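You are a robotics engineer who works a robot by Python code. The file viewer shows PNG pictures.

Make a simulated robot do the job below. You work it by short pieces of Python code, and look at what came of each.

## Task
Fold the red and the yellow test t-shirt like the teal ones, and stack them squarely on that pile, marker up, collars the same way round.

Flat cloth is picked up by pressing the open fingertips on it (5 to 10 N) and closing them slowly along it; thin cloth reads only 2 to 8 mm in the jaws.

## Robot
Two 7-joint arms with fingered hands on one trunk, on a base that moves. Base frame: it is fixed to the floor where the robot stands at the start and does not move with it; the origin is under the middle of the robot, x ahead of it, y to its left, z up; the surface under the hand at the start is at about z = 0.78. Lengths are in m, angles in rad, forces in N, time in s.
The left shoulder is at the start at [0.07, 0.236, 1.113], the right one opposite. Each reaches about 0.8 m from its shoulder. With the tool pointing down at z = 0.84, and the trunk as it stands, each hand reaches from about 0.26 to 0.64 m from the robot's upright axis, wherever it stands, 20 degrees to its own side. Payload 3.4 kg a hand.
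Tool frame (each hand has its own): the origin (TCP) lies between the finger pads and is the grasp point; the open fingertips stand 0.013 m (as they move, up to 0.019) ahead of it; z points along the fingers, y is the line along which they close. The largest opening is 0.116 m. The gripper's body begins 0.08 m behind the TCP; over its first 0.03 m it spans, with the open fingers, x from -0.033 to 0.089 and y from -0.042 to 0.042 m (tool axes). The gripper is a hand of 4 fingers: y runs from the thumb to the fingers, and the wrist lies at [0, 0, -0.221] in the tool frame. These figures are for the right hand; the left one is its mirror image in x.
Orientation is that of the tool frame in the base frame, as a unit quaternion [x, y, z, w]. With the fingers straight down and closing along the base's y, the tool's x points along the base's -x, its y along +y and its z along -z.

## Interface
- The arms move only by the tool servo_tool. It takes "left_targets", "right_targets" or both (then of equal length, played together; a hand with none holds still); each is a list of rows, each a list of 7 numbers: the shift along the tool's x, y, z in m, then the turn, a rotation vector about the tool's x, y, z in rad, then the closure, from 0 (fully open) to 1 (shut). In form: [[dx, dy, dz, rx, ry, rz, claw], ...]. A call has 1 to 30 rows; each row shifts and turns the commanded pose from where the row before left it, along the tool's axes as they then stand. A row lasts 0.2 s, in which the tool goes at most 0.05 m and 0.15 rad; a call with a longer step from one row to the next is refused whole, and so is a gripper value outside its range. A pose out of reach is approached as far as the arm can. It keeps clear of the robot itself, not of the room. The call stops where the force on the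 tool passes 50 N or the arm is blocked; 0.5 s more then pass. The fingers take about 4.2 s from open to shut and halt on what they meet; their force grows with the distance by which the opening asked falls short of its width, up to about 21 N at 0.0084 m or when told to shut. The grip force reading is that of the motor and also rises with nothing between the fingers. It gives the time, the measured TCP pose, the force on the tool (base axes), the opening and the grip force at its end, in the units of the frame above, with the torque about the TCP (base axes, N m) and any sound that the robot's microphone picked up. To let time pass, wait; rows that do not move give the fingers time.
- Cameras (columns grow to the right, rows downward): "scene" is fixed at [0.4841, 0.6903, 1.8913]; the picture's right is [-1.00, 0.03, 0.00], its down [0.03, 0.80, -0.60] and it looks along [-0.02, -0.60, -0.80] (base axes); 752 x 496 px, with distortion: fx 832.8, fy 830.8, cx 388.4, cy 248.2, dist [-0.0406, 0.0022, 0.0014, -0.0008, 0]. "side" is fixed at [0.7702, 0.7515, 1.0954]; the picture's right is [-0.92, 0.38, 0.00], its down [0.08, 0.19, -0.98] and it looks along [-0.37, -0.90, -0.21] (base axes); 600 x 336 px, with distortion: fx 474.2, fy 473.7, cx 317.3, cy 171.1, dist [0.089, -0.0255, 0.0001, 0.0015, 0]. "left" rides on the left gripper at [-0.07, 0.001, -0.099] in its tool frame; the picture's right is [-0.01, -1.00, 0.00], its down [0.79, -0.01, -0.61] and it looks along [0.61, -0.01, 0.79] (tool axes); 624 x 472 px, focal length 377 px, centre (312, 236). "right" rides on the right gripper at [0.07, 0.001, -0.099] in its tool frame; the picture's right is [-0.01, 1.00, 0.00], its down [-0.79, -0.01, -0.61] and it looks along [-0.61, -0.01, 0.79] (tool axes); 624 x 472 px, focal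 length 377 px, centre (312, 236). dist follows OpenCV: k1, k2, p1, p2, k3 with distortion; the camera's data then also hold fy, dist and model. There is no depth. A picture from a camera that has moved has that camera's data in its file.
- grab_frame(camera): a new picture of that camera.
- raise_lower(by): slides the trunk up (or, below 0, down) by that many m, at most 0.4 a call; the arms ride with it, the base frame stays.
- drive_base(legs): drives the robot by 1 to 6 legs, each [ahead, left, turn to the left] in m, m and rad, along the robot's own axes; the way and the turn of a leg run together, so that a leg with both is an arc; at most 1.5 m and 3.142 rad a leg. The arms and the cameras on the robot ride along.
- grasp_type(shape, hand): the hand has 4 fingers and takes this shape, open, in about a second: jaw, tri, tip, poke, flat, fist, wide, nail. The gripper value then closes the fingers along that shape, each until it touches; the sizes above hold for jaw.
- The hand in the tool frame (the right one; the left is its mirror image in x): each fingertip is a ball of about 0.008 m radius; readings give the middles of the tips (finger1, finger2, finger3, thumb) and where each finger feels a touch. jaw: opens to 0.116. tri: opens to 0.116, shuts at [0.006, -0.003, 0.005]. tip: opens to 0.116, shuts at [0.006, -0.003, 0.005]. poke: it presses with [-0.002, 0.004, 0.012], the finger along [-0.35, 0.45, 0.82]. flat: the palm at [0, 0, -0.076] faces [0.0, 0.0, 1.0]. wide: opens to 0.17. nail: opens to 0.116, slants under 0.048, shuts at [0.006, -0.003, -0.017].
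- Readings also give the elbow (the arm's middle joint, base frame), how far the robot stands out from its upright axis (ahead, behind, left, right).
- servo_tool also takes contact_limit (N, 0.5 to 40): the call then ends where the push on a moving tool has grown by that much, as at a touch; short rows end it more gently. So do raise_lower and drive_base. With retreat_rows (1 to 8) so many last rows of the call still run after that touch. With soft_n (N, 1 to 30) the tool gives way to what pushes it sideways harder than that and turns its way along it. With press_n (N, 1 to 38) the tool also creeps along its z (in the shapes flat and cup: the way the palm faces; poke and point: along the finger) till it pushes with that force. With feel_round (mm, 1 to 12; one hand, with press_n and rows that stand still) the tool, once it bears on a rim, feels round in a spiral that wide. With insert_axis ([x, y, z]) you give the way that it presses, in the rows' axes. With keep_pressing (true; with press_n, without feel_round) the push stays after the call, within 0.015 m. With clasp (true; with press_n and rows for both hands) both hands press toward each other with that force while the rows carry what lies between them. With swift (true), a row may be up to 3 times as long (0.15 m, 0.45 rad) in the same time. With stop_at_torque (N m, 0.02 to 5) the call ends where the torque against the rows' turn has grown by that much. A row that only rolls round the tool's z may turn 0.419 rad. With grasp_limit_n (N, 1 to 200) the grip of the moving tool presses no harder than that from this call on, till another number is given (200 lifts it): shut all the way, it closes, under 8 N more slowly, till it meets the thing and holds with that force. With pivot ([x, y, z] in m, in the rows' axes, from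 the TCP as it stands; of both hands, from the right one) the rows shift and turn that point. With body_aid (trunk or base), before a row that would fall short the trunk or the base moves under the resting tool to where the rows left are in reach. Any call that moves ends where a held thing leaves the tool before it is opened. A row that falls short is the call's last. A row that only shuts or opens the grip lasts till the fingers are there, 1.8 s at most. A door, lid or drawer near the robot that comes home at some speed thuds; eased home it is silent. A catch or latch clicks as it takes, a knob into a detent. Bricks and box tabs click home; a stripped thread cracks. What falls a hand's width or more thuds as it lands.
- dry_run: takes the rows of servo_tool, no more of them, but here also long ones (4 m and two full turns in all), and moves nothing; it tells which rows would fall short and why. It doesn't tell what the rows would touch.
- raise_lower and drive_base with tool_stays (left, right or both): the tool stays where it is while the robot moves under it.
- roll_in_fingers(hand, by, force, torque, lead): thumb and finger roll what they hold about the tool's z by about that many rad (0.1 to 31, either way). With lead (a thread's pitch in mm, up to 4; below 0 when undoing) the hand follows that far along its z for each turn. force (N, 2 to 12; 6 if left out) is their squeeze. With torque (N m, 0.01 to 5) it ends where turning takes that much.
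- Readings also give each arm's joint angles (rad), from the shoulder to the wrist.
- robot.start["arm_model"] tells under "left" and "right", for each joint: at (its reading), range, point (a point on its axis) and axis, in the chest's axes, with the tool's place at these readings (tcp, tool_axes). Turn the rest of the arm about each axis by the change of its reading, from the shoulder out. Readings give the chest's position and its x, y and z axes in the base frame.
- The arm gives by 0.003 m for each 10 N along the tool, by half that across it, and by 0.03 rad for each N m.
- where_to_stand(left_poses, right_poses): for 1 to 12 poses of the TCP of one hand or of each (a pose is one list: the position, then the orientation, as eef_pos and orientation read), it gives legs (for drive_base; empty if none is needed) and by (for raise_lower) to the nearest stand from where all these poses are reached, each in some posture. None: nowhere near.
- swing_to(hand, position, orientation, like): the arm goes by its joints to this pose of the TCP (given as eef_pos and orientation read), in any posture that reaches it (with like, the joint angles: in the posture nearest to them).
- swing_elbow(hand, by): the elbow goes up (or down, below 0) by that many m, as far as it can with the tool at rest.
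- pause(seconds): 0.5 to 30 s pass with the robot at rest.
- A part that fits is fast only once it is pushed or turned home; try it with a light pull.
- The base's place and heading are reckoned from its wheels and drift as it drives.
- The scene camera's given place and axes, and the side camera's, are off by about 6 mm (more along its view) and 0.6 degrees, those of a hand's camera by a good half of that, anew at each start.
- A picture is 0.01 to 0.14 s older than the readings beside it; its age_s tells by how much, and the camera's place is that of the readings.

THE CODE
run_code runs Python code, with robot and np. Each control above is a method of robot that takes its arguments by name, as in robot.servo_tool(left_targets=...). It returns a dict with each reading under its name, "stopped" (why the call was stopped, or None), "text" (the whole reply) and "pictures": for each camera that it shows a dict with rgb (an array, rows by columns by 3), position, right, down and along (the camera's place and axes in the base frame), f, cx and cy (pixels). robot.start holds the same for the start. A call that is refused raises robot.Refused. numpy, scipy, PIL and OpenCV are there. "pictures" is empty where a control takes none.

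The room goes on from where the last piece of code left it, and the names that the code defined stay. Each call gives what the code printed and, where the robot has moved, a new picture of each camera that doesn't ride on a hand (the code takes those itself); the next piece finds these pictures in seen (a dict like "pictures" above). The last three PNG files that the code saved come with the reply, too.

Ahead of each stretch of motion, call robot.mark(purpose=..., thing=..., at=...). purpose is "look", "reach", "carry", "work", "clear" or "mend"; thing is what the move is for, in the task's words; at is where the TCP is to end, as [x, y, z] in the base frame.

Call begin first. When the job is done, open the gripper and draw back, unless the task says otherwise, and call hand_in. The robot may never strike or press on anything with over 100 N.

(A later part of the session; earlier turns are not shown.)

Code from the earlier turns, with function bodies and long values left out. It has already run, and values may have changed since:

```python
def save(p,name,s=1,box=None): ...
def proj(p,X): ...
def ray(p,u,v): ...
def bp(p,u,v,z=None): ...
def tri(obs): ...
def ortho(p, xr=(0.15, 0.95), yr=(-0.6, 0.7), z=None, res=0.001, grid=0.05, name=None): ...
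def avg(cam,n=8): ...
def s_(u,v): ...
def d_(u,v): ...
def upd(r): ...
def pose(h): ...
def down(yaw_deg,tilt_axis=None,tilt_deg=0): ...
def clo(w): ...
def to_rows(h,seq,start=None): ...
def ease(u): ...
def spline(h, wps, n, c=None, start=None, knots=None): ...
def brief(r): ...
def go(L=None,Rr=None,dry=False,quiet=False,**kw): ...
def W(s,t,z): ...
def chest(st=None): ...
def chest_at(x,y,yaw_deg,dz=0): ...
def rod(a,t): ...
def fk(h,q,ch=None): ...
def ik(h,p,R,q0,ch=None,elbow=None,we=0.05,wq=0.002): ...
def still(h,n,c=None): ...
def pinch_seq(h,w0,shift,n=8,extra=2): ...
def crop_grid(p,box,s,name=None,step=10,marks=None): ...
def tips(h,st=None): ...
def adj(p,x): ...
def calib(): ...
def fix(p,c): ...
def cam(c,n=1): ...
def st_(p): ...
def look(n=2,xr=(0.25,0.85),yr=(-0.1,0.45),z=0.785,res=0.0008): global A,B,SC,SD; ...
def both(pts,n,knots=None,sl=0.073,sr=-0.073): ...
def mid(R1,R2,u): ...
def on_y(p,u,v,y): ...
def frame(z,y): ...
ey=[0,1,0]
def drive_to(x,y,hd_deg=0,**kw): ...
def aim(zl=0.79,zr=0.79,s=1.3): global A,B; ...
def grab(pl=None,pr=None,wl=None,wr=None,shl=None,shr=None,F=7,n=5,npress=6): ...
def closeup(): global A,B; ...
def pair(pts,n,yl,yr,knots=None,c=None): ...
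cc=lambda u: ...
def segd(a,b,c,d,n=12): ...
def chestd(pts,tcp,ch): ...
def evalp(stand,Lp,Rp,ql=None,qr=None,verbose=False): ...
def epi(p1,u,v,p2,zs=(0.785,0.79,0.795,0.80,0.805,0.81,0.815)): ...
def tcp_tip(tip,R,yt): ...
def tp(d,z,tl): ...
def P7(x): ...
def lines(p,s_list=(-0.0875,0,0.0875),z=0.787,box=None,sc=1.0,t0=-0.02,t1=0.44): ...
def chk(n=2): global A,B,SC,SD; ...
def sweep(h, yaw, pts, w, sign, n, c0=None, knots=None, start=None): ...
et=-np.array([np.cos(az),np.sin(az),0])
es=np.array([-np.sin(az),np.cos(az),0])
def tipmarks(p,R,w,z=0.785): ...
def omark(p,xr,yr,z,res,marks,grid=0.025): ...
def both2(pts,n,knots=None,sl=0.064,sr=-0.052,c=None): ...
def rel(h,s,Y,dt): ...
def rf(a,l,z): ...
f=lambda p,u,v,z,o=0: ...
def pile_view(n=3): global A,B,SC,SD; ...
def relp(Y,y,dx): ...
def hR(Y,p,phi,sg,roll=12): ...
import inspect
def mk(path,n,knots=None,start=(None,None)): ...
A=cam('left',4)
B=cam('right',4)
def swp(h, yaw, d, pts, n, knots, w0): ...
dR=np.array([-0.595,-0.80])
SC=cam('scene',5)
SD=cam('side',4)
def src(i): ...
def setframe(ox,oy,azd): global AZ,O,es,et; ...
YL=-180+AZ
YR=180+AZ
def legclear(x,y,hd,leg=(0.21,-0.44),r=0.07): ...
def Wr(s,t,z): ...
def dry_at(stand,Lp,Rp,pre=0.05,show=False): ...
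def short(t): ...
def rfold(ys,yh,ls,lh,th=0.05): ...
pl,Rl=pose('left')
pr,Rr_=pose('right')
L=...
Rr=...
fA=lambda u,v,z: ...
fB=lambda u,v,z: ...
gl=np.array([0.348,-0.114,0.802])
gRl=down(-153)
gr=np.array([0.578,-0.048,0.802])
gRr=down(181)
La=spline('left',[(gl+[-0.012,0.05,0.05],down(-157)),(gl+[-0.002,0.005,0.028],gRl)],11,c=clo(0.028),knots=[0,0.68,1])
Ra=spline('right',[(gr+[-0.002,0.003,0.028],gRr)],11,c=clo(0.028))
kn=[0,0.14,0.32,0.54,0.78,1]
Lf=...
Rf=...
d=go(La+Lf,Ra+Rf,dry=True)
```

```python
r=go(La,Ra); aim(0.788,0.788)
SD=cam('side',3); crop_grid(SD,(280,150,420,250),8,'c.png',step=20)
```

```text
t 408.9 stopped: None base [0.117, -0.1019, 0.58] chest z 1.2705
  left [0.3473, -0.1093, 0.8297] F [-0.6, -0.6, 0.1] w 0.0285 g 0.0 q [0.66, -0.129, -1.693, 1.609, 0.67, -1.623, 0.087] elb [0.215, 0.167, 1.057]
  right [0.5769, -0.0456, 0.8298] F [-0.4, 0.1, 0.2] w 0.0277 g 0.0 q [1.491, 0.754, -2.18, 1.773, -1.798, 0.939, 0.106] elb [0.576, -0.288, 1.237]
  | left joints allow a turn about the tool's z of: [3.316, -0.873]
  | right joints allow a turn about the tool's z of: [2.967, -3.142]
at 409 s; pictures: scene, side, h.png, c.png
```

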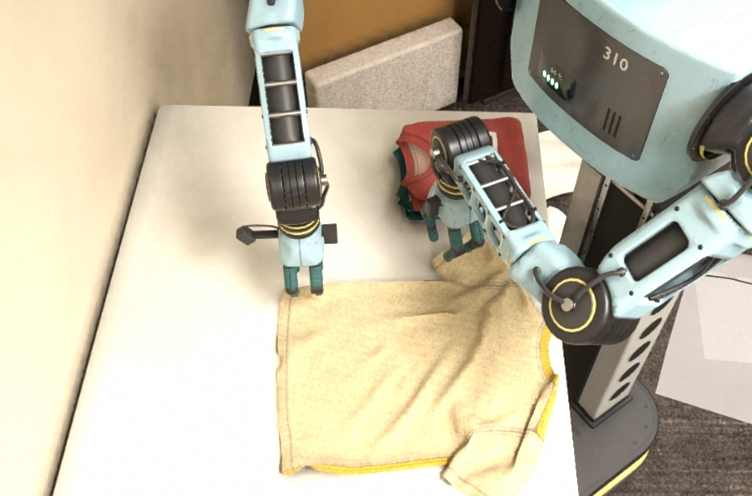

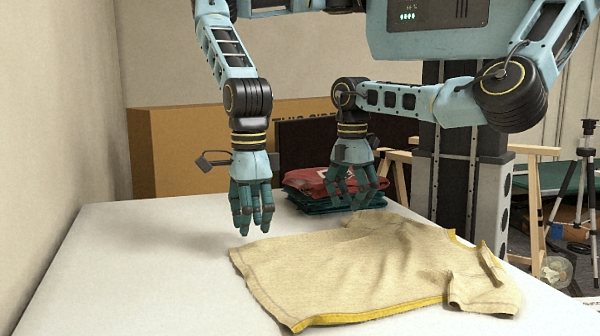

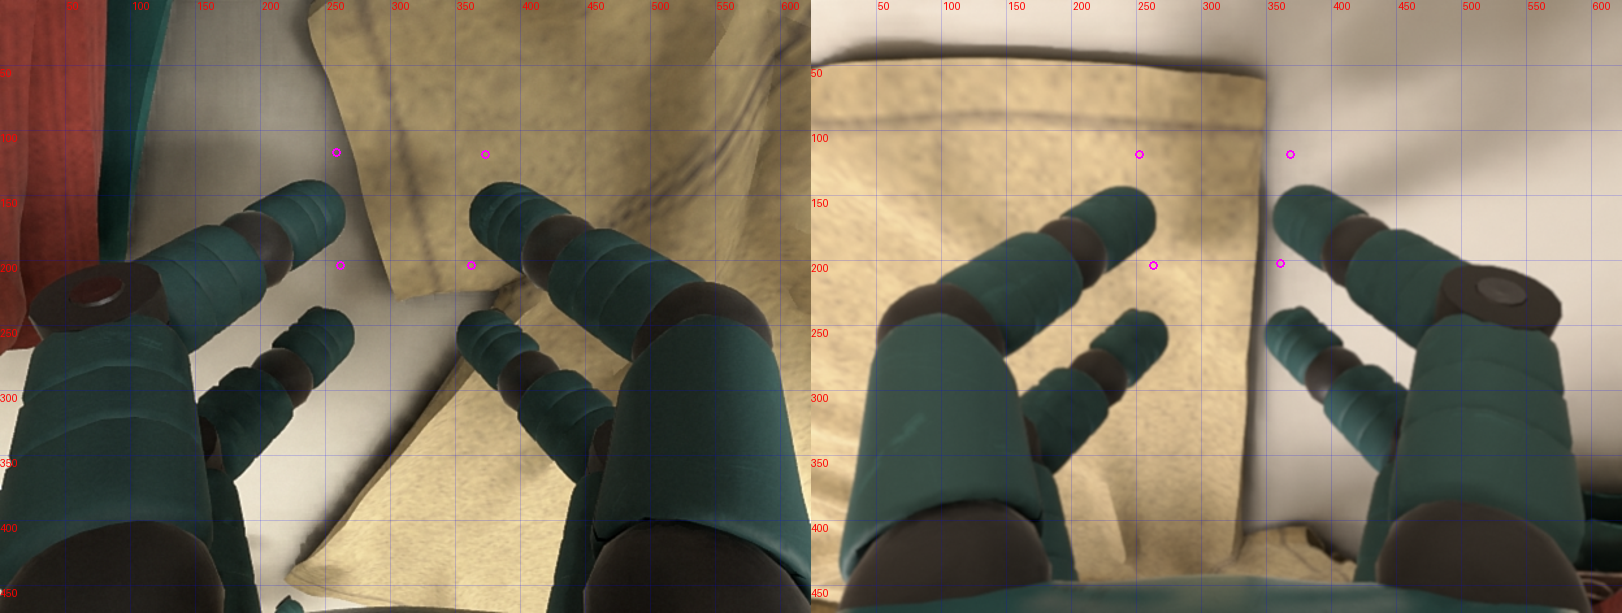

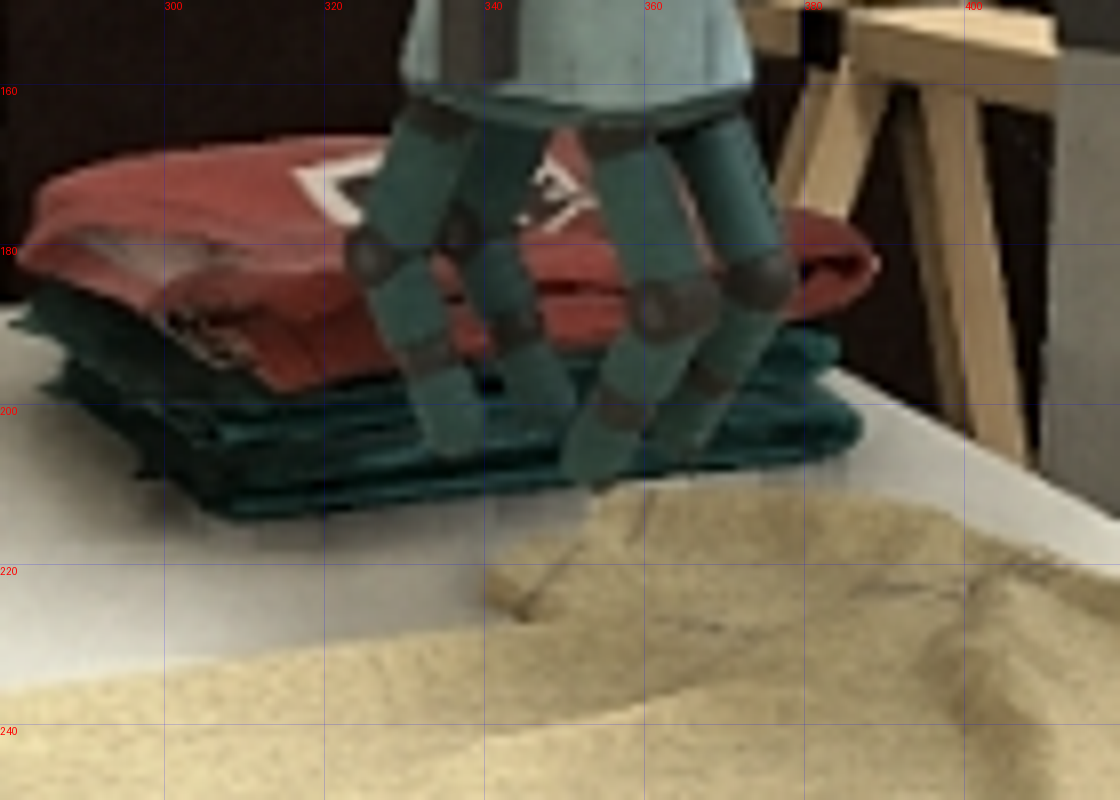

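```python
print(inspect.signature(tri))
K=tri([(A,(75,245)),(SD,(337,180))]) if len(inspect.signature(tri).parameters)==1 else None
print(K)
for z in (0.82,0.83,0.84): print(z,bp(A,78,60,z).round(3),bp(A,76,190,z).round(3))
print('teal',bp(A,130,20,0.795).round(3),bp(A,100,195,0.795).round(3))
for uv in [(237,22),(270,110),(303,228)]: print('cuff',bp(A,*uv,0.79).round(4))
print('hem',bp(B,348,62,0.787).round(4),bp(B,342,200,0.787).round(4))
```

```text
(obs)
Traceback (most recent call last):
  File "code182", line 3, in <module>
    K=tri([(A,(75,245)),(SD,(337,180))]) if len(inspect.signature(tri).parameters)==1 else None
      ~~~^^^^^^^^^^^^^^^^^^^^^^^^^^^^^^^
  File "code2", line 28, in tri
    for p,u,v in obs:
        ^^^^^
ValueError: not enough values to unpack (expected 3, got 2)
at 409 s; pictures: none, as the robot has not moved
```

```python
print(tri([(A,75,245),(SD,337,180)]))
for z in (0.82,0.83,0.84): print(z,bp(A,78,60,z).round(3),bp(A,76,190,z).round(3))
print('teal',bp(A,130,20,0.795).round(3),bp(A,100,195,0.795).round(3))
for uv in [(237,22),(270,110),(303,228)]: print('cuff',bp(A,*uv,0.79).round(4))
print('hem',bp(B,348,62,0.787).round(4),bp(B,342,200,0.787).round(4))
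```

```text
(array([ 0.3562, -0.1642,  0.8621]), [array([ 4.6, -3.5]), array([-0.3, -0.4])])
0.82 [ 0.335 -0.187  0.82 ] [ 0.378 -0.182  0.82 ]
0.83 [ 0.331 -0.183  0.83 ] [ 0.37  -0.179  0.83 ]
0.84 [ 0.326 -0.178  0.84 ] [ 0.361 -0.175  0.84 ]
teal [ 0.327 -0.184  0.795] [ 0.397 -0.182  0.795]
cuff [ 0.3132 -0.1548  0.79  ]
cuff [ 0.3345 -0.1339  0.79  ]
cuff [ 0.3771 -0.0989  0.79  ]
hem [ 0.6154 -0.0587  0.787 ] [ 0.5586 -0.0598  0.787 ]
at 409 s; pictures: none, as the robot has not moved
```

```python
gl=np.array([0.345,-0.114,0.802]); gRl=down(-151); gr=np.array([0.580,-0.0485,0.802]); gRr=down(181)
L=spline('left',[(gl,gRl)],4); Rr=spline('right',[(gr,gRr)],4)
r=go(L,Rr,quiet=True); print(r['stopped'],r['left_force'],r['right_force'])
r=go(still('left',6),still('right',6),press_n=7,quiet=True); print(r['left_eef_pos'],r['left_force'],r['right_eef_pos'],r['right_force'])
if r['left_eef_pos'][2]<0.797 and r['right_eef_pos'][2]<0.797:
    ul=gRl.apply([0,1,0]); ul*=np.sign(ul@es); ur=gRr.apply([0,1,0]); ur*=np.sign(ur@es)
    r=go(pinch_seq('left',0.028,ul*0.013,n=7),pinch_seq('right',0.028,ur*0.013,n=7),press_n=7)
    print(r['left_fingertips'],r['right_fingertips'])
closeup()
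```

```text
None [0.1, -1.0, -0.5] [-0.1, 0.3, 0.3]
[0.3448, -0.1143, 0.7947] [-0.1, -0.7, 8.6] [0.5806, -0.048, 0.7953] [0.9, -0.9, 8.2]
t 413.9 stopped: None base [0.1171, -0.102, 0.58] chest z 1.2706
  left [0.3384, -0.1036, 0.7923] F [0.4, -2.4, 6.2] w 0.0137 g 20.9 q [0.613, -0.105, -1.731, 1.538, 0.625, -1.539, 0.099] elb [0.203, 0.167, 1.048]
  right [0.5801, -0.0353, 0.7928] F [-0.2, -2.2, 7.7] w 0.0133 g 21.1 q [1.389, 0.665, -2.168, 1.625, -1.805, 0.88, 0.082] elb [0.573, -0.267, 1.213]
  | left joints allow a turn about the tool's z of: [3.316, -1.745]
  | right joints allow a turn about the tool's z of: [2.967, -2.967]
[[-0.0191, 0.0056, 0.0016], [0.019, 0.0068, 0.0025], [0.0185, -0.0082, 0.0015], [-0.0185, -0.0101, 0.0024]] [[0.0186, 0.0066, 0.001], [-0.019, 0.008, 0.0009], [-0.0192, -0.0069, 0.0029], [0.0181, -0.0092, 0.0013]]
at 414 s; pictures: scene, side, h.png
```

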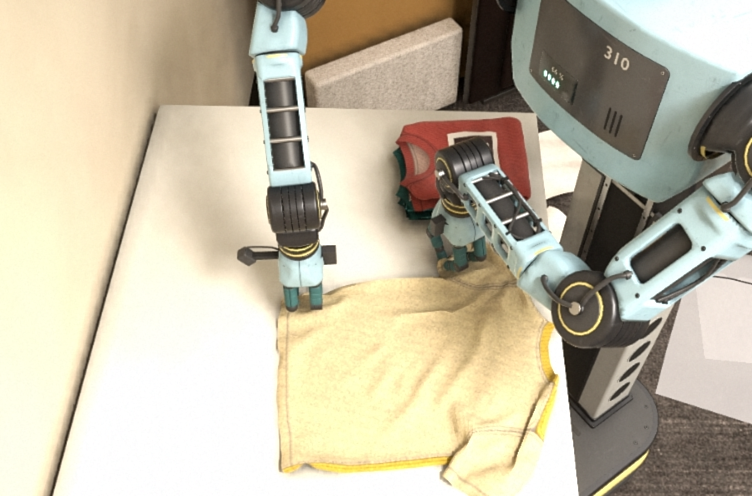

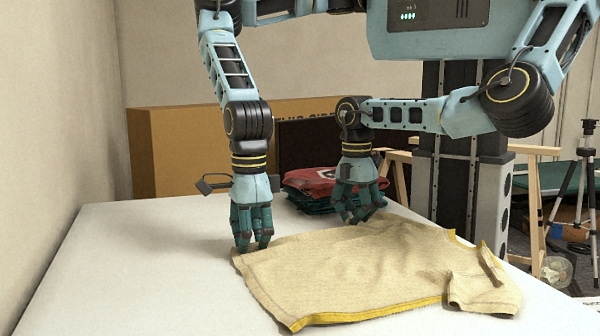

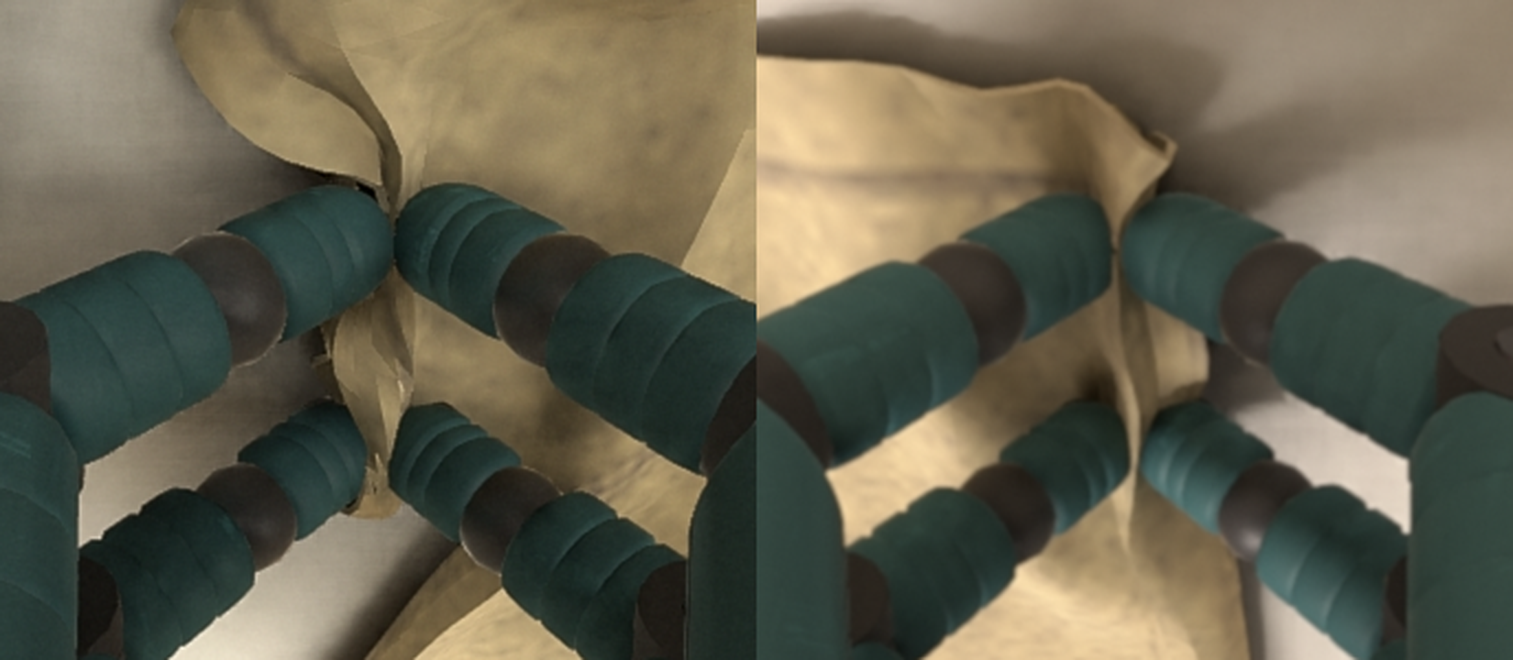

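```python
print(st_(pose('left')[0]),st_(pose('right')[0]))
robot.mark(purpose="work",thing="yellow test t-shirt, fold right side in",at=[float(v) for v in W(0.008,0.29,0.819)])
kn=[0,0.22,0.48,0.76,1]
L=spline('left',[(W(-0.168,0.294,0.842),down(-156,et,3)),(W(-0.098,0.294,0.882),down(YL+1,et,13)),(W(-0.03,0.293,0.861),down(YL-14,et,23)),(W(0.004,0.292,0.822),down(YL-21,et,30))],17,knots=kn)
Rr=spline('right',[(W(-0.13,0.05,0.815),down(182,et,3)),(W(-0.098,0.05,0.833),down(YR,et,11)),(W(-0.06,0.05,0.826),down(YR+1,et,20)),(W(-0.036,0.05,0.810),down(YR+2,et,28))],17,knots=kn)
d=go(L,Rr,dry=True)
if 'every row is in reach' in d['text']:
    r=go(L,Rr); chk(2)
```

```text
[-0.1955  0.2952  0.7923] [-0.1433  0.0495  0.7928]
left_targets n 17 max step 0.029 0.133
right_targets n 17 max step 0.013 0.053
every row is in reach
left fingertips at the last pose, as now bent (base frame): [[0.308, 0.096, 0.818], [0.344, 0.086, 0.824], [0.348, 0.099, 0.818], [0.313, 0.109, 0.81]]
right fingertips at the last pose, as now bent (base frame): [[0.592, 0.069, 0.809], [0.554, 0.063, 0.81], [0.553, 0.076, 0.803], [0.589, 0.081, 0.801]]
t 418.8 stopped: None base [0.117, -0.1019, 0.58] chest z 1.2705
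  left [0.3273, 0.0985, 0.819] F [-1.8, -2.0, -1.4] w 0.0133 g 19.9 q [0.754, 0.787, -1.515, 1.904, 1.307, -0.981, -1.443] elb [0.074, 0.358, 1.116]
  right [0.5721, 0.0723, 0.8069] F [-1.6, -1.4, 0.6] w 0.0125 g 21.2 q [1.182, -0.182, -2.101, 0.49, -1.517, 1.485, -0.33] elb [0.464, -0.07, 1.157]
  | left joints allow a turn about the tool's z of: [1.571, -4.538]
  | right joints allow a turn about the tool's z of: [3.316, -2.618]
at 419 s; pictures: scene, side, h.png, o.png
```

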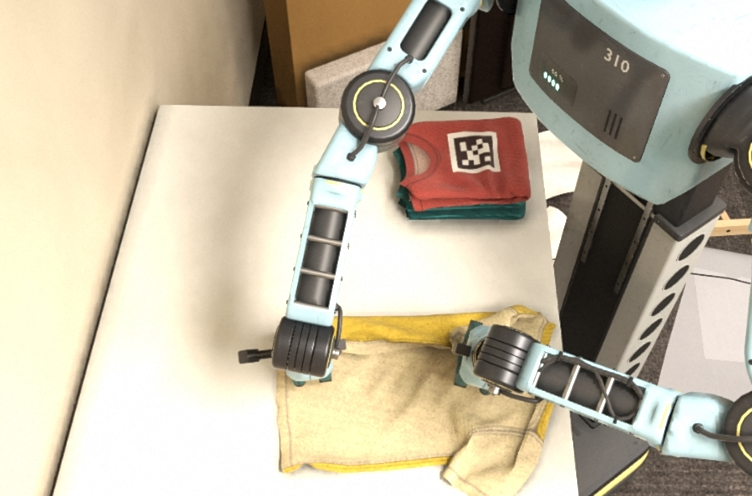

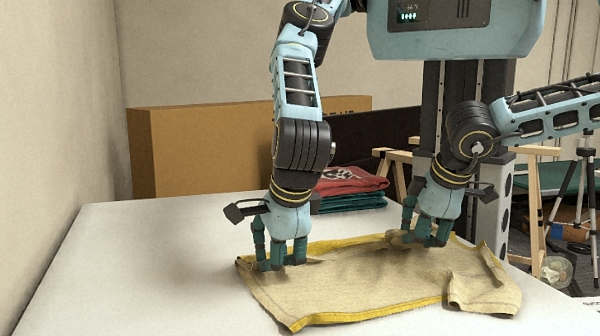

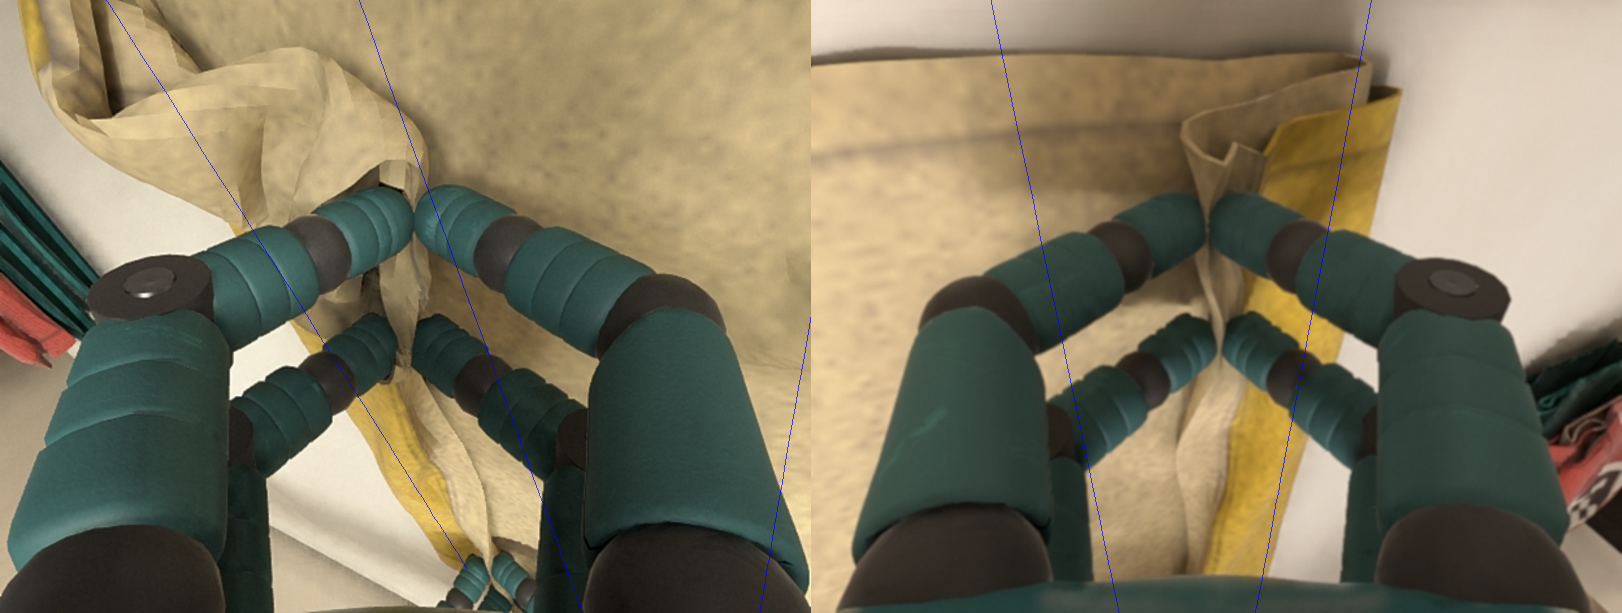

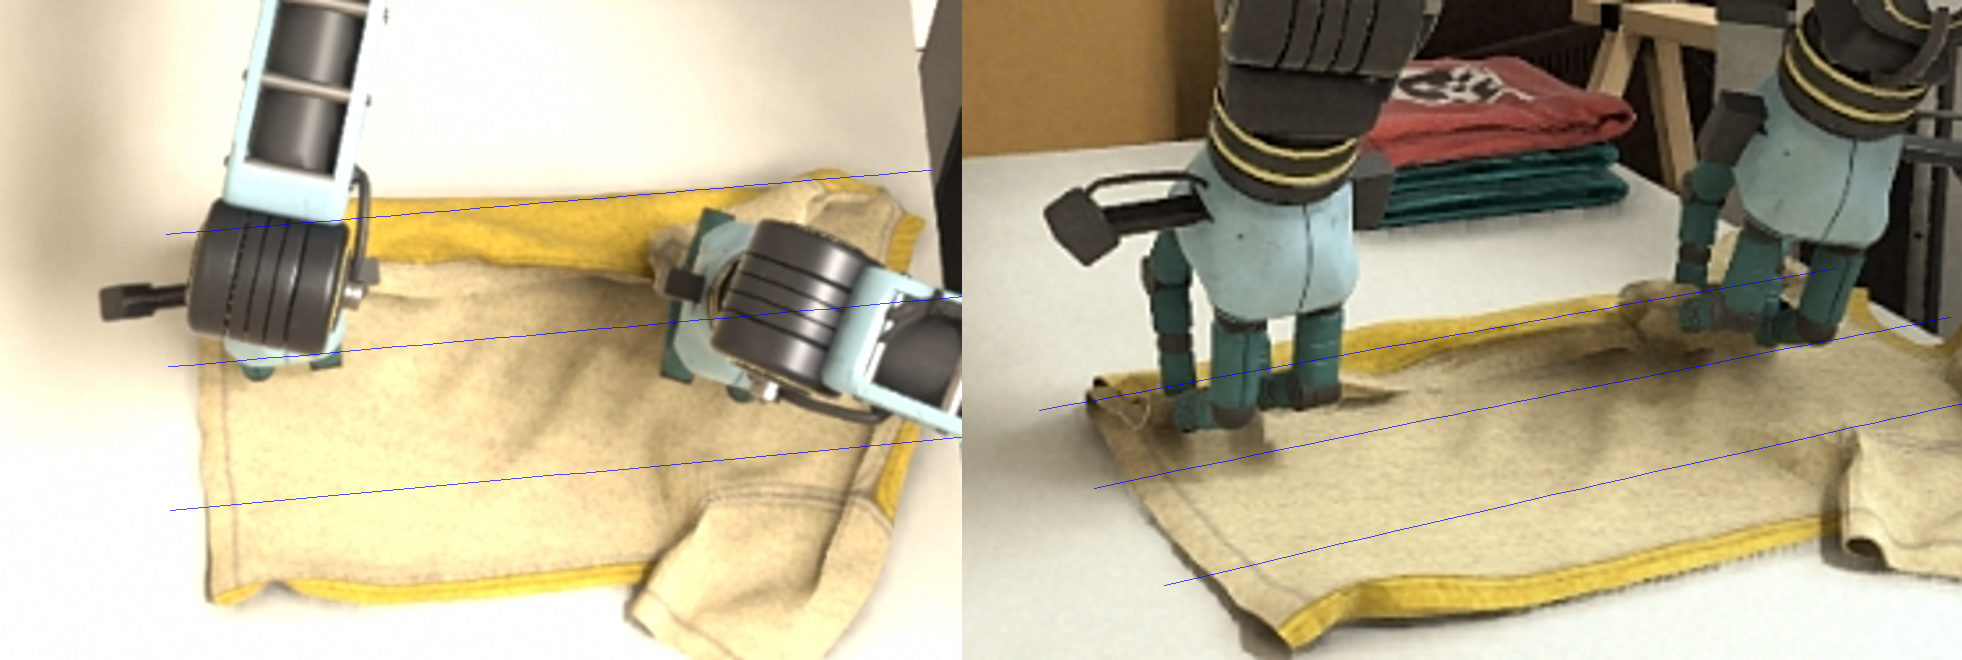

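```python
print('hem crease',[st_(fB(u,v,0.795)) for u,v in [(1400,92),(1372,240),(1320,430),(1285,590)]])
print('A crease',[st_(fA(u,v,0.80)) for u,v in [(22,20),(42,100),(100,160),(230,222),(350,400),(440,555)]])
print('SC',[st_(bp(SC,200+u/2.6,240+v/2.6,0.797)) for u,v in [(380,198),(550,198),(700,190),(780,180),(820,170),(885,188)]])
save(SC,'a.png',6,box=(430,290,570,400)); save(SD,'b.png',7,box=(360,200,530,320)); save(A,'c.png',2)
```

```text
hem crease [array([-0.0962,  0.012 ,  0.795 ]), array([-0.0999,  0.0575,  0.795 ]), array([-0.0977,  0.1518,  0.795 ]), array([-0.1018,  0.3128,  0.795 ])]
A crease [array([-0.1139,  0.3793,  0.8   ]), array([-0.1393,  0.3586,  0.8   ]), array([-0.1314,  0.3337,  0.8   ]), array([-0.0768,  0.3031,  0.8   ]), array([-0.0746,  0.2035,  0.8   ]), array([-0.0865,  0.0326,  0.8   ])]
SC [array([-0.0934,  0.1077,  0.797 ]), array([-0.0836,  0.2078,  0.797 ]), array([-0.0803,  0.2971,  0.797 ]), array([-0.0826,  0.3457,  0.797 ]), array([-0.0872,  0.3709,  0.797 ]), array([-0.0709,  0.4071,  0.797 ])]
at 419 s; pictures: a.png, b.png, c.png
```

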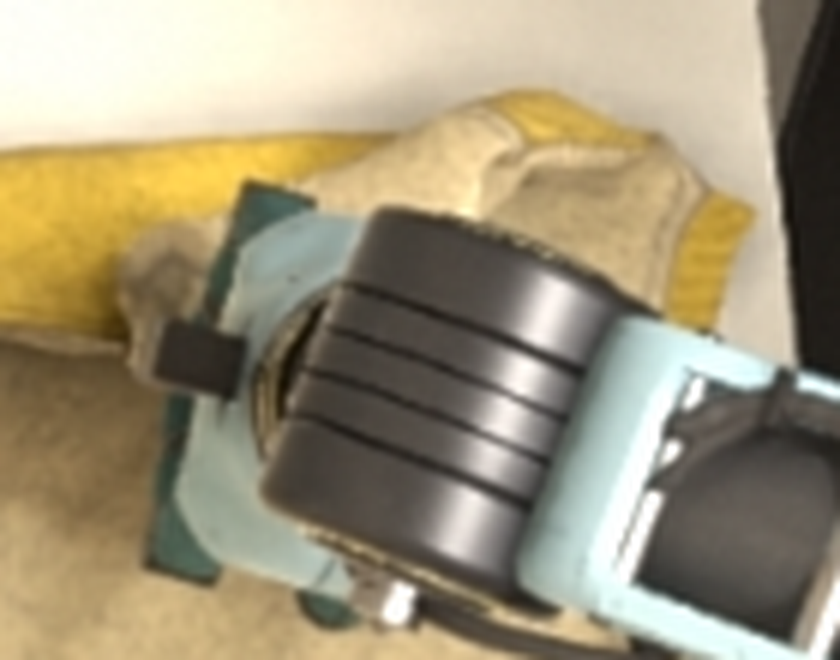

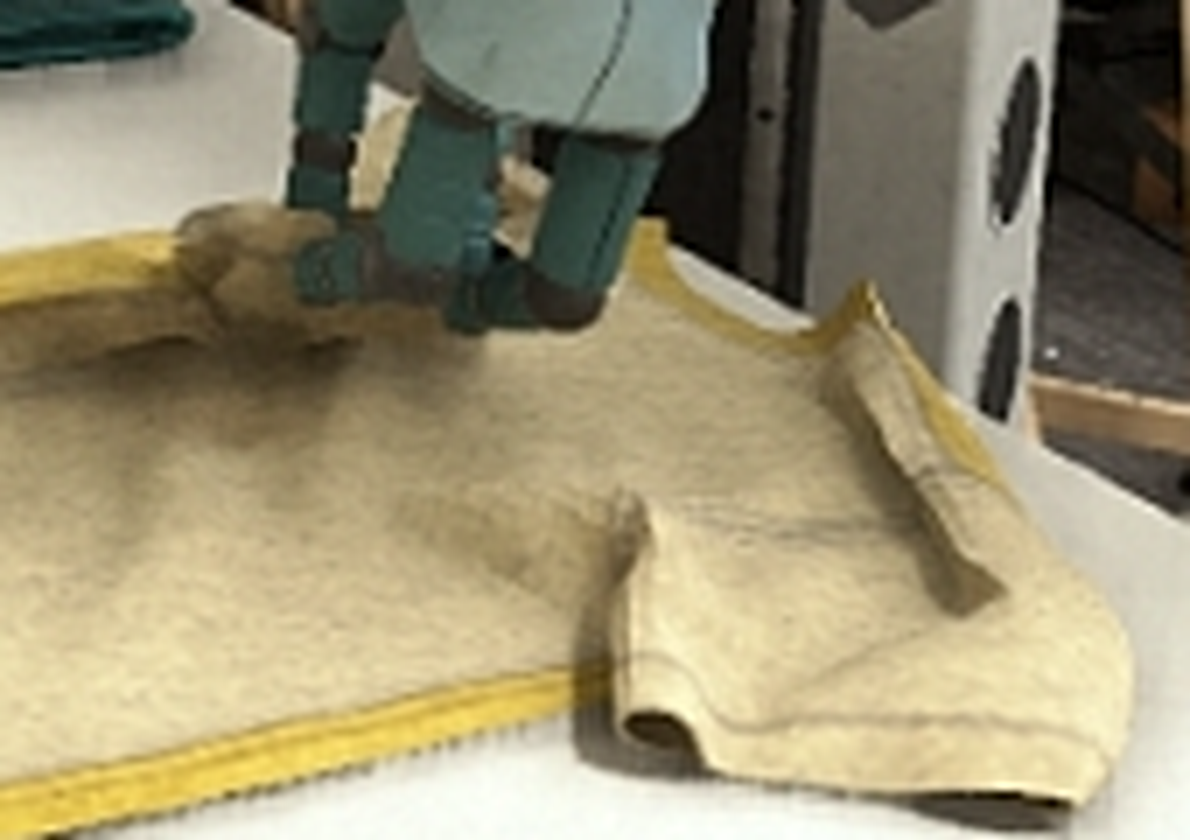

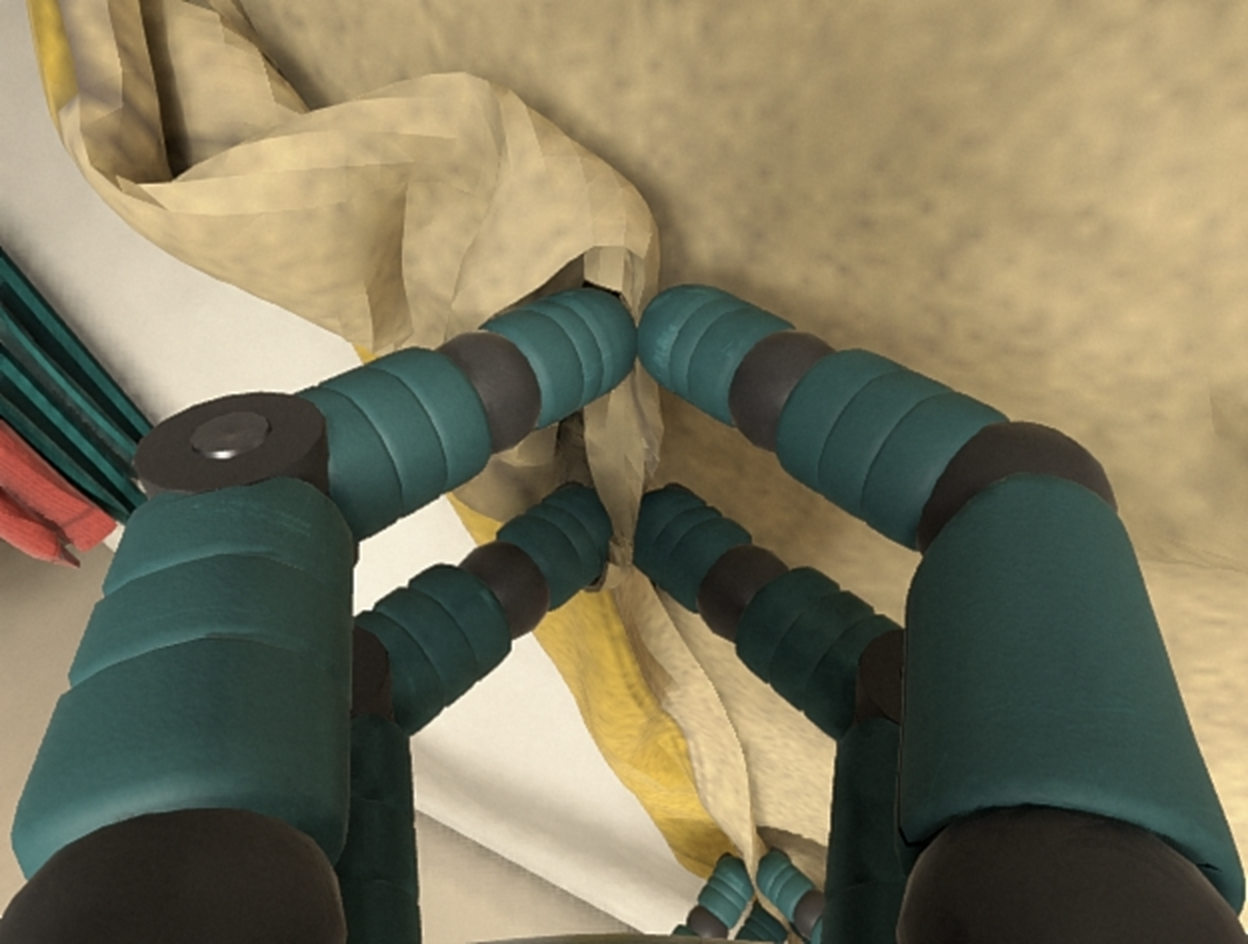

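```python
pl=W(0.021,0.300,0.817); RL=down(YL-30,et,30); pr=W(-0.019,0.049,0.805); RR=down(YR+2,et,28)
L=spline('left',[(pl,RL)],5); Rr=spline('right',[(pr,RR)],5)
d=go(L,Rr,dry=True)
if 'every row is in reach' in d['text']:
    r=go(L,Rr); chk(2)
```

```text
left_targets n 5 max step 0.005 0.05
right_targets n 5 max step 0.005 0.002
right hand would fall short: row 3, 4 (row 3: the arm is stretched; short by 0.004 m and 0.0 rad; the last pose is in reach with the trunk moved by -0.15 m; with body_aid the robot looks for a place from which the rows are in reach)
left fingertips at the last pose, as now bent (base frame): [[0.3, 0.113, 0.814], [0.334, 0.097, 0.823], [0.34, 0.109, 0.818], [0.307, 0.124, 0.807]]
right fingertips at the last pose, as now bent (base frame): [[0.592, 0.085, 0.807], [0.554, 0.078, 0.808], [0.553, 0.092, 0.801], [0.59, 0.098, 0.799]]
at 419 s; pictures: scene, side
```

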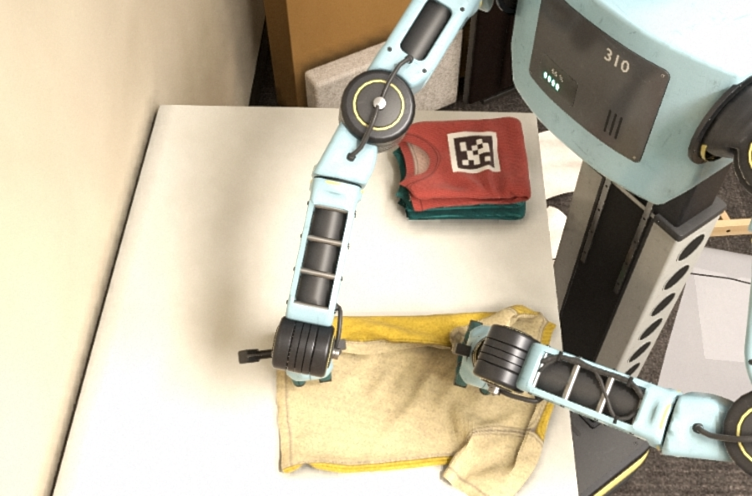

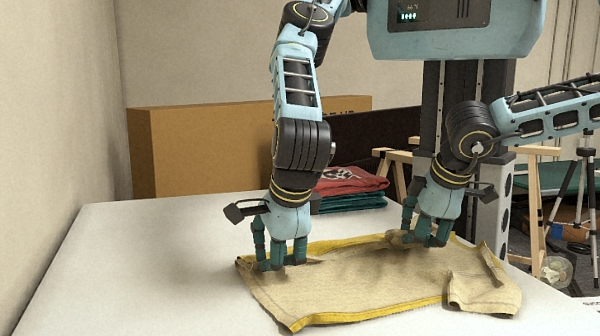

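```python
def lfold(ls,lh,th=0.045):
    S=[(W(0.205,0.27,0.795),down(YL-30)),(W(0.175,0.285,0.845),down(YL-20,et,-ls*0.1)),(W(0.098,0.29,0.885),down(YL-3,et,-ls*0.4)),(W(0.025,0.29,0.86),down(YL+10,et,-ls*0.75)),(W(-0.02,0.29,0.818),down(YL+18,et,-ls))]
    H=[(W(0.135,th,0.795),down(YR)),(W(0.12,th,0.81),down(YR,et,-lh*0.1)),(W(0.098,th,0.825),down(YR,et,-lh*0.4)),(W(0.07,th,0.82),down(YR,et,-lh*0.75)),(W(0.04,th,0.804),down(YR,et,-lh))]
    return S,H
S,H=lfold(30,38)
for st in [(0.12,-0.05,42),(0.12,-0.06,44),(0.11,-0.065,44),(0.13,-0.06,40),(0.12,-0.04,40),(0.13,-0.075,44),(0.11,-0.075,47),(0.13,-0.05,38)]:
    print(st,round(legclear(*st),3),round(legclear(*st,r=0.0),3),short(dry_at(st,S,H,pre=0.03)),evalp((*st,0.16),S,H)[[2,7]].round(3))
```

```text
(0.12, -0.05, 42) 0.09 0.09 OK [0.071 0.884]
(0.12, -0.06, 44) 0.076 0.076 OK [0.074 0.882]
(0.11, -0.065, 44) 0.079 0.079 OK [0.082 0.792]
(0.13, -0.06, 40) 0.083 0.083 OK [0.072 0.761]
(0.12, -0.04, 40) 0.104 0.104 OK [0.068 0.886]
(0.13, -0.075, 44) 0.058 0.058 OK [0.076 0.8  ]
(0.11, -0.075, 47) 0.062 0.062 OK [0.082 0.833]
(0.13, -0.05, 38) 0.097 0.097 OK [0.069 0.765]
at 419 s; pictures: scene, side
```

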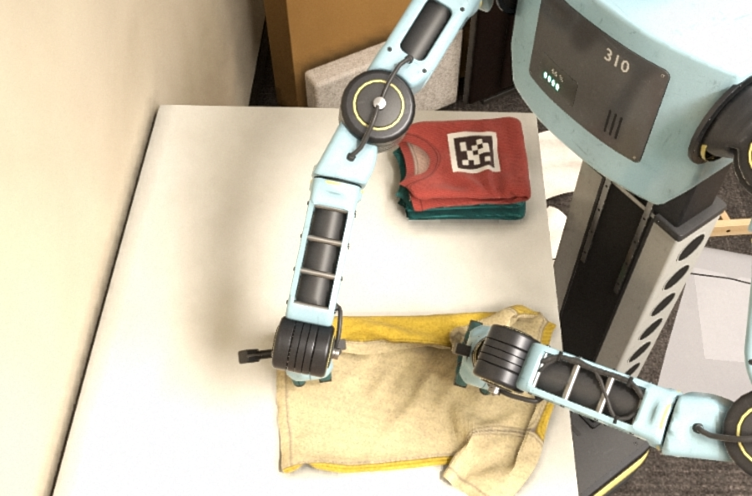

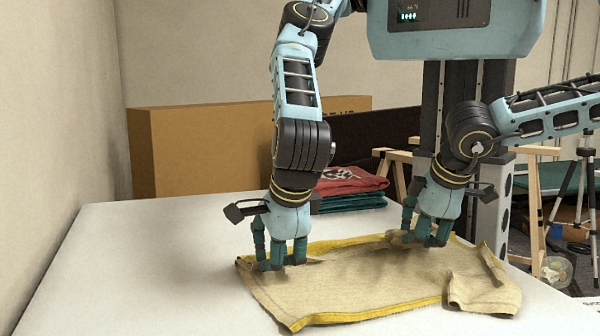

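```python
pl=W(0.021,0.300,0.817); RL=down(YL-30,et,30); pr=W(-0.019,0.049,0.805); RR=down(YR+2,et,23)
L=spline('left',[(pl,RL)],5); Rr=spline('right',[(pr,RR)],5)
d=go(L,Rr,dry=True)
if 'every row is in reach' in d['text']:
    r=go(L,Rr); chk(2); save(SC,'a.png',6,box=(430,290,570,400))
```

```text
left_targets n 5 max step 0.005 0.05
right_targets n 5 max step 0.005 0.028
every row is in reach
left fingertips at the last pose, as now bent (base frame): [[0.3, 0.113, 0.814], [0.334, 0.097, 0.823], [0.34, 0.109, 0.818], [0.307, 0.124, 0.807]]
right fingertips at the last pose, as now bent (base frame): [[0.592, 0.085, 0.807], [0.554, 0.078, 0.808], [0.553, 0.093, 0.801], [0.59, 0.098, 0.8]]
t 421.1 stopped: None base [0.1171, -0.1019, 0.58] chest z 1.2705
  left [0.3199, 0.1105, 0.8177] F [-1.2, -1.4, -1.6] w 0.0133 g 20.2 q [0.759, 0.824, -1.518, 1.904, 1.344, -0.977, -1.649] elb [0.066, 0.362, 1.122]
  right [0.5722, 0.0886, 0.8058] F [-1.7, -1.1, 0.5] w 0.0125 g 21.5 q [1.208, -0.141, -2.073, 0.567, -1.51, 1.412, -0.302] elb [0.474, -0.076, 1.163]
  | left joints allow a turn about the tool's z of: [1.396, -4.712]
  | right joints allow a turn about the tool's z of: [3.316, -2.618]
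at 421 s; pictures: scene, side, h.png, o.png, a.png
```

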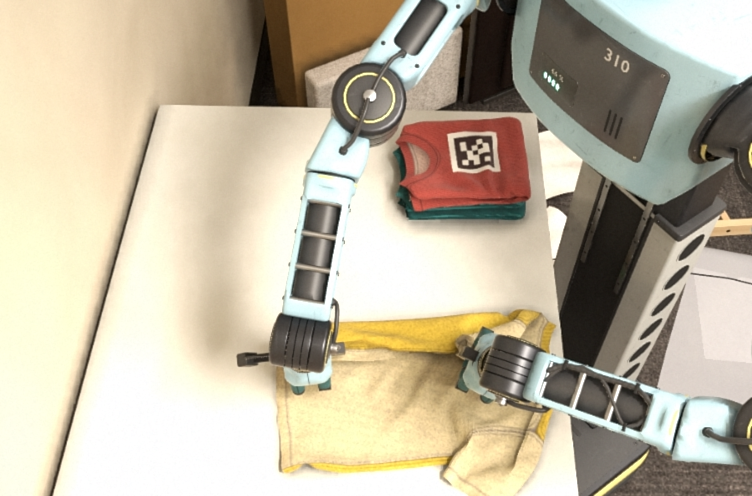

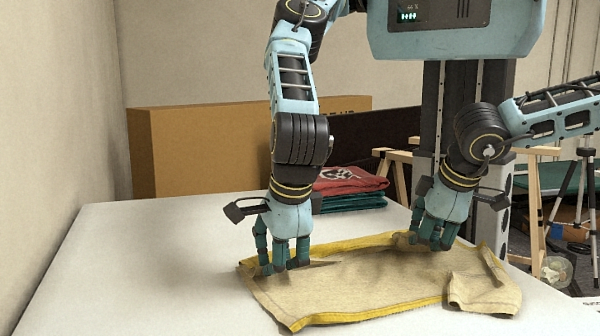

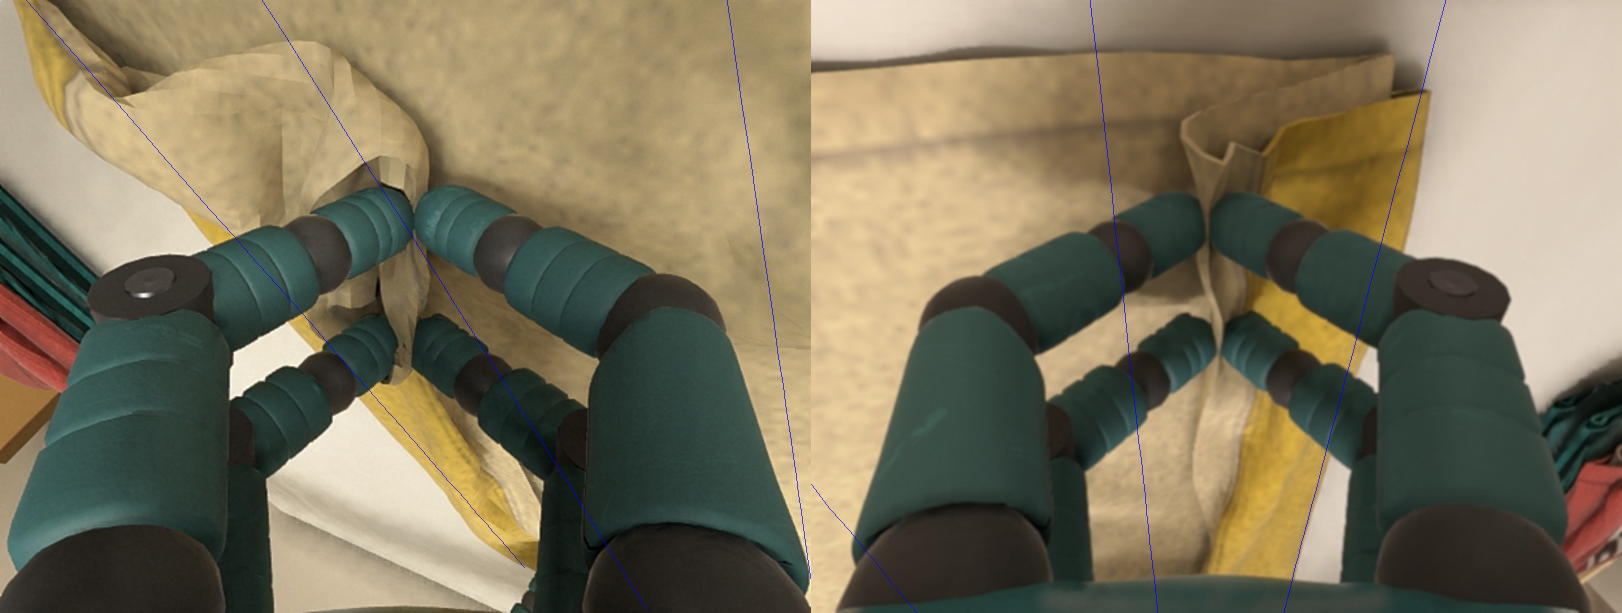

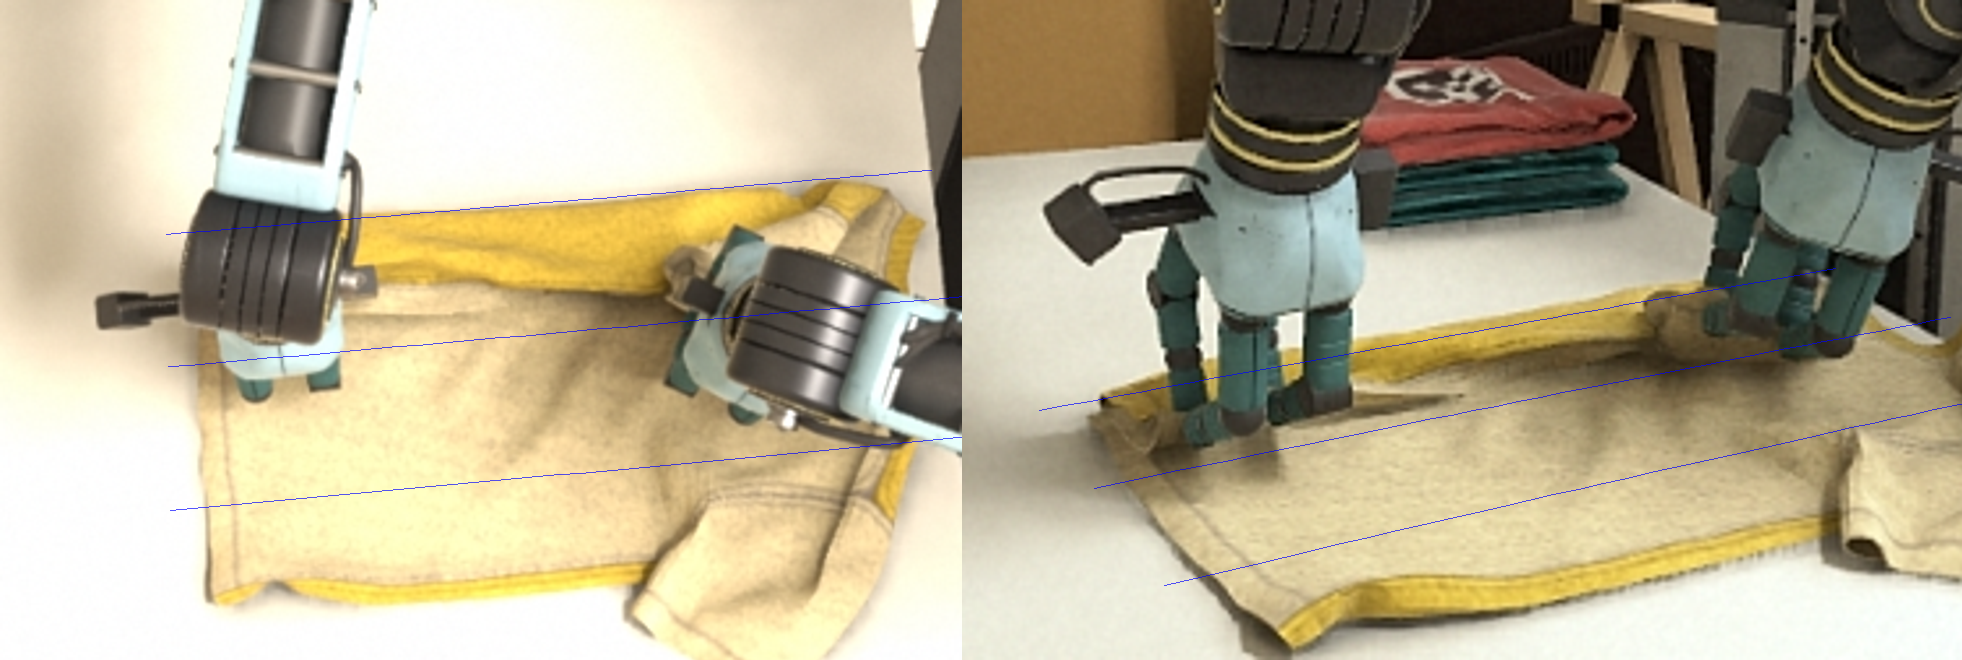

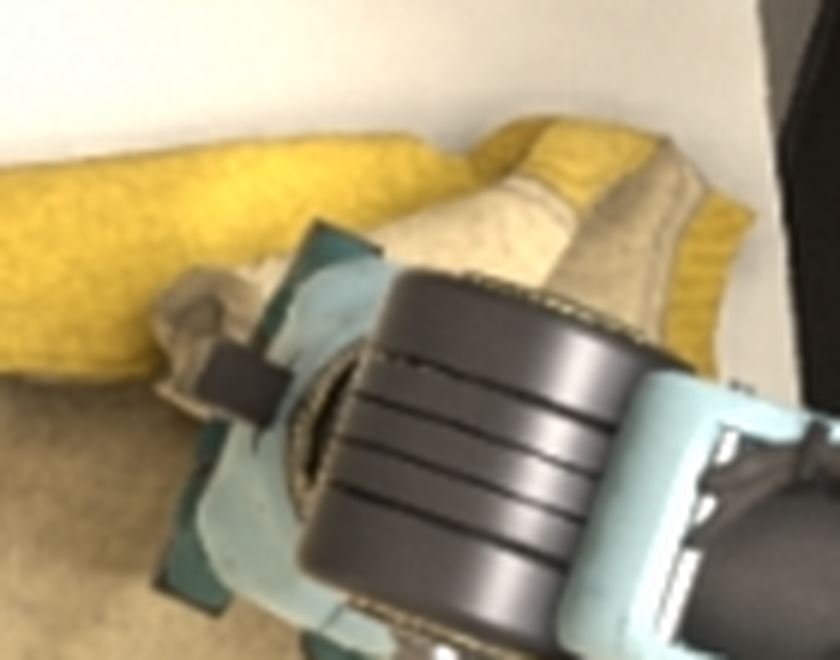

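```python
Z=np.array([0,0,1.])
L=[(pl+Z*0.001,RL,clo(0.008)),(pl+es*0.002+Z*0.002,RL,clo(0.016)),(pl+es*0.007+Z*0.003,RL,clo(0.022))]
Rr=[(pr+Z*0.002,RR,clo(0.008)),(pr+es*0.002+Z*0.004,down(YR+2,et,22),clo(0.016)),(pr+es*0.007+Z*0.006,down(YR+2,et,21),clo(0.022))]
L+=spline('left',[(pl+es*0.028+Z*0.004,down(YL-30,et,22)),(pl+es*0.048+Z*0.018,down(YL-31,et,12)),(pl+es*0.058+Z*0.05,down(YL-32,et,4))],9,start=L[-1][:2],c=clo(0.026))
Rr+=spline('right',[(pr+es*0.022+Z*0.010,down(YR+1,et,15)),(pr+es*0.034+Z*0.022,down(YR+1,et,8)),(pr+es*0.04+Z*0.055,down(YR,et,2))],9,start=Rr[-1][:2],c=clo(0.026))
d=go(L,Rr,dry=True)
if 'every row is in reach' in d['text']:
    robot.mark(purpose="clear",thing="yellow test t-shirt",at=[float(v) for v in L[-1][0]])
    r=go(L,Rr); chk(3); crop_grid(SD,(340,205,530,325),7,'a.png',step=20)
```

```text
left_targets n 12 max step 0.013 0.08
right_targets n 12 max step 0.012 0.059
every row is in reach
left fingertips at the last pose, as now bent (base frame): [[0.296, 0.174, 0.866], [0.329, 0.155, 0.866], [0.336, 0.167, 0.866], [0.303, 0.187, 0.864]]
right fingertips at the last pose, as now bent (base frame): [[0.589, 0.124, 0.859], [0.552, 0.119, 0.858], [0.551, 0.135, 0.858], [0.588, 0.139, 0.857]]
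t 424.2 stopped: None base [0.117, -0.1019, 0.58] chest z 1.2708
  left [0.3158, 0.1695, 0.8673] F [-0.6, -1.6, -0.1] w 0.0254 g 0.0 q [0.962, 0.833, -1.588, 2.147, 1.009, -1.358, -1.279] elb [0.086, 0.377, 1.153]
  right [0.5697, 0.1278, 0.8606] F [0.1, -0.5, -0.2] w 0.0261 g 0.1 q [1.419, 0.197, -1.979, 1.183, -1.552, 1.141, -0.04] elb [0.544, -0.139, 1.218]
  | left joints allow a turn about the tool's z of: [2.094, -5.411]
  | right joints allow a turn about the tool's z of: [2.967, -2.793]
at 424 s; pictures: scene, side, h.png, o.png, a.png
```

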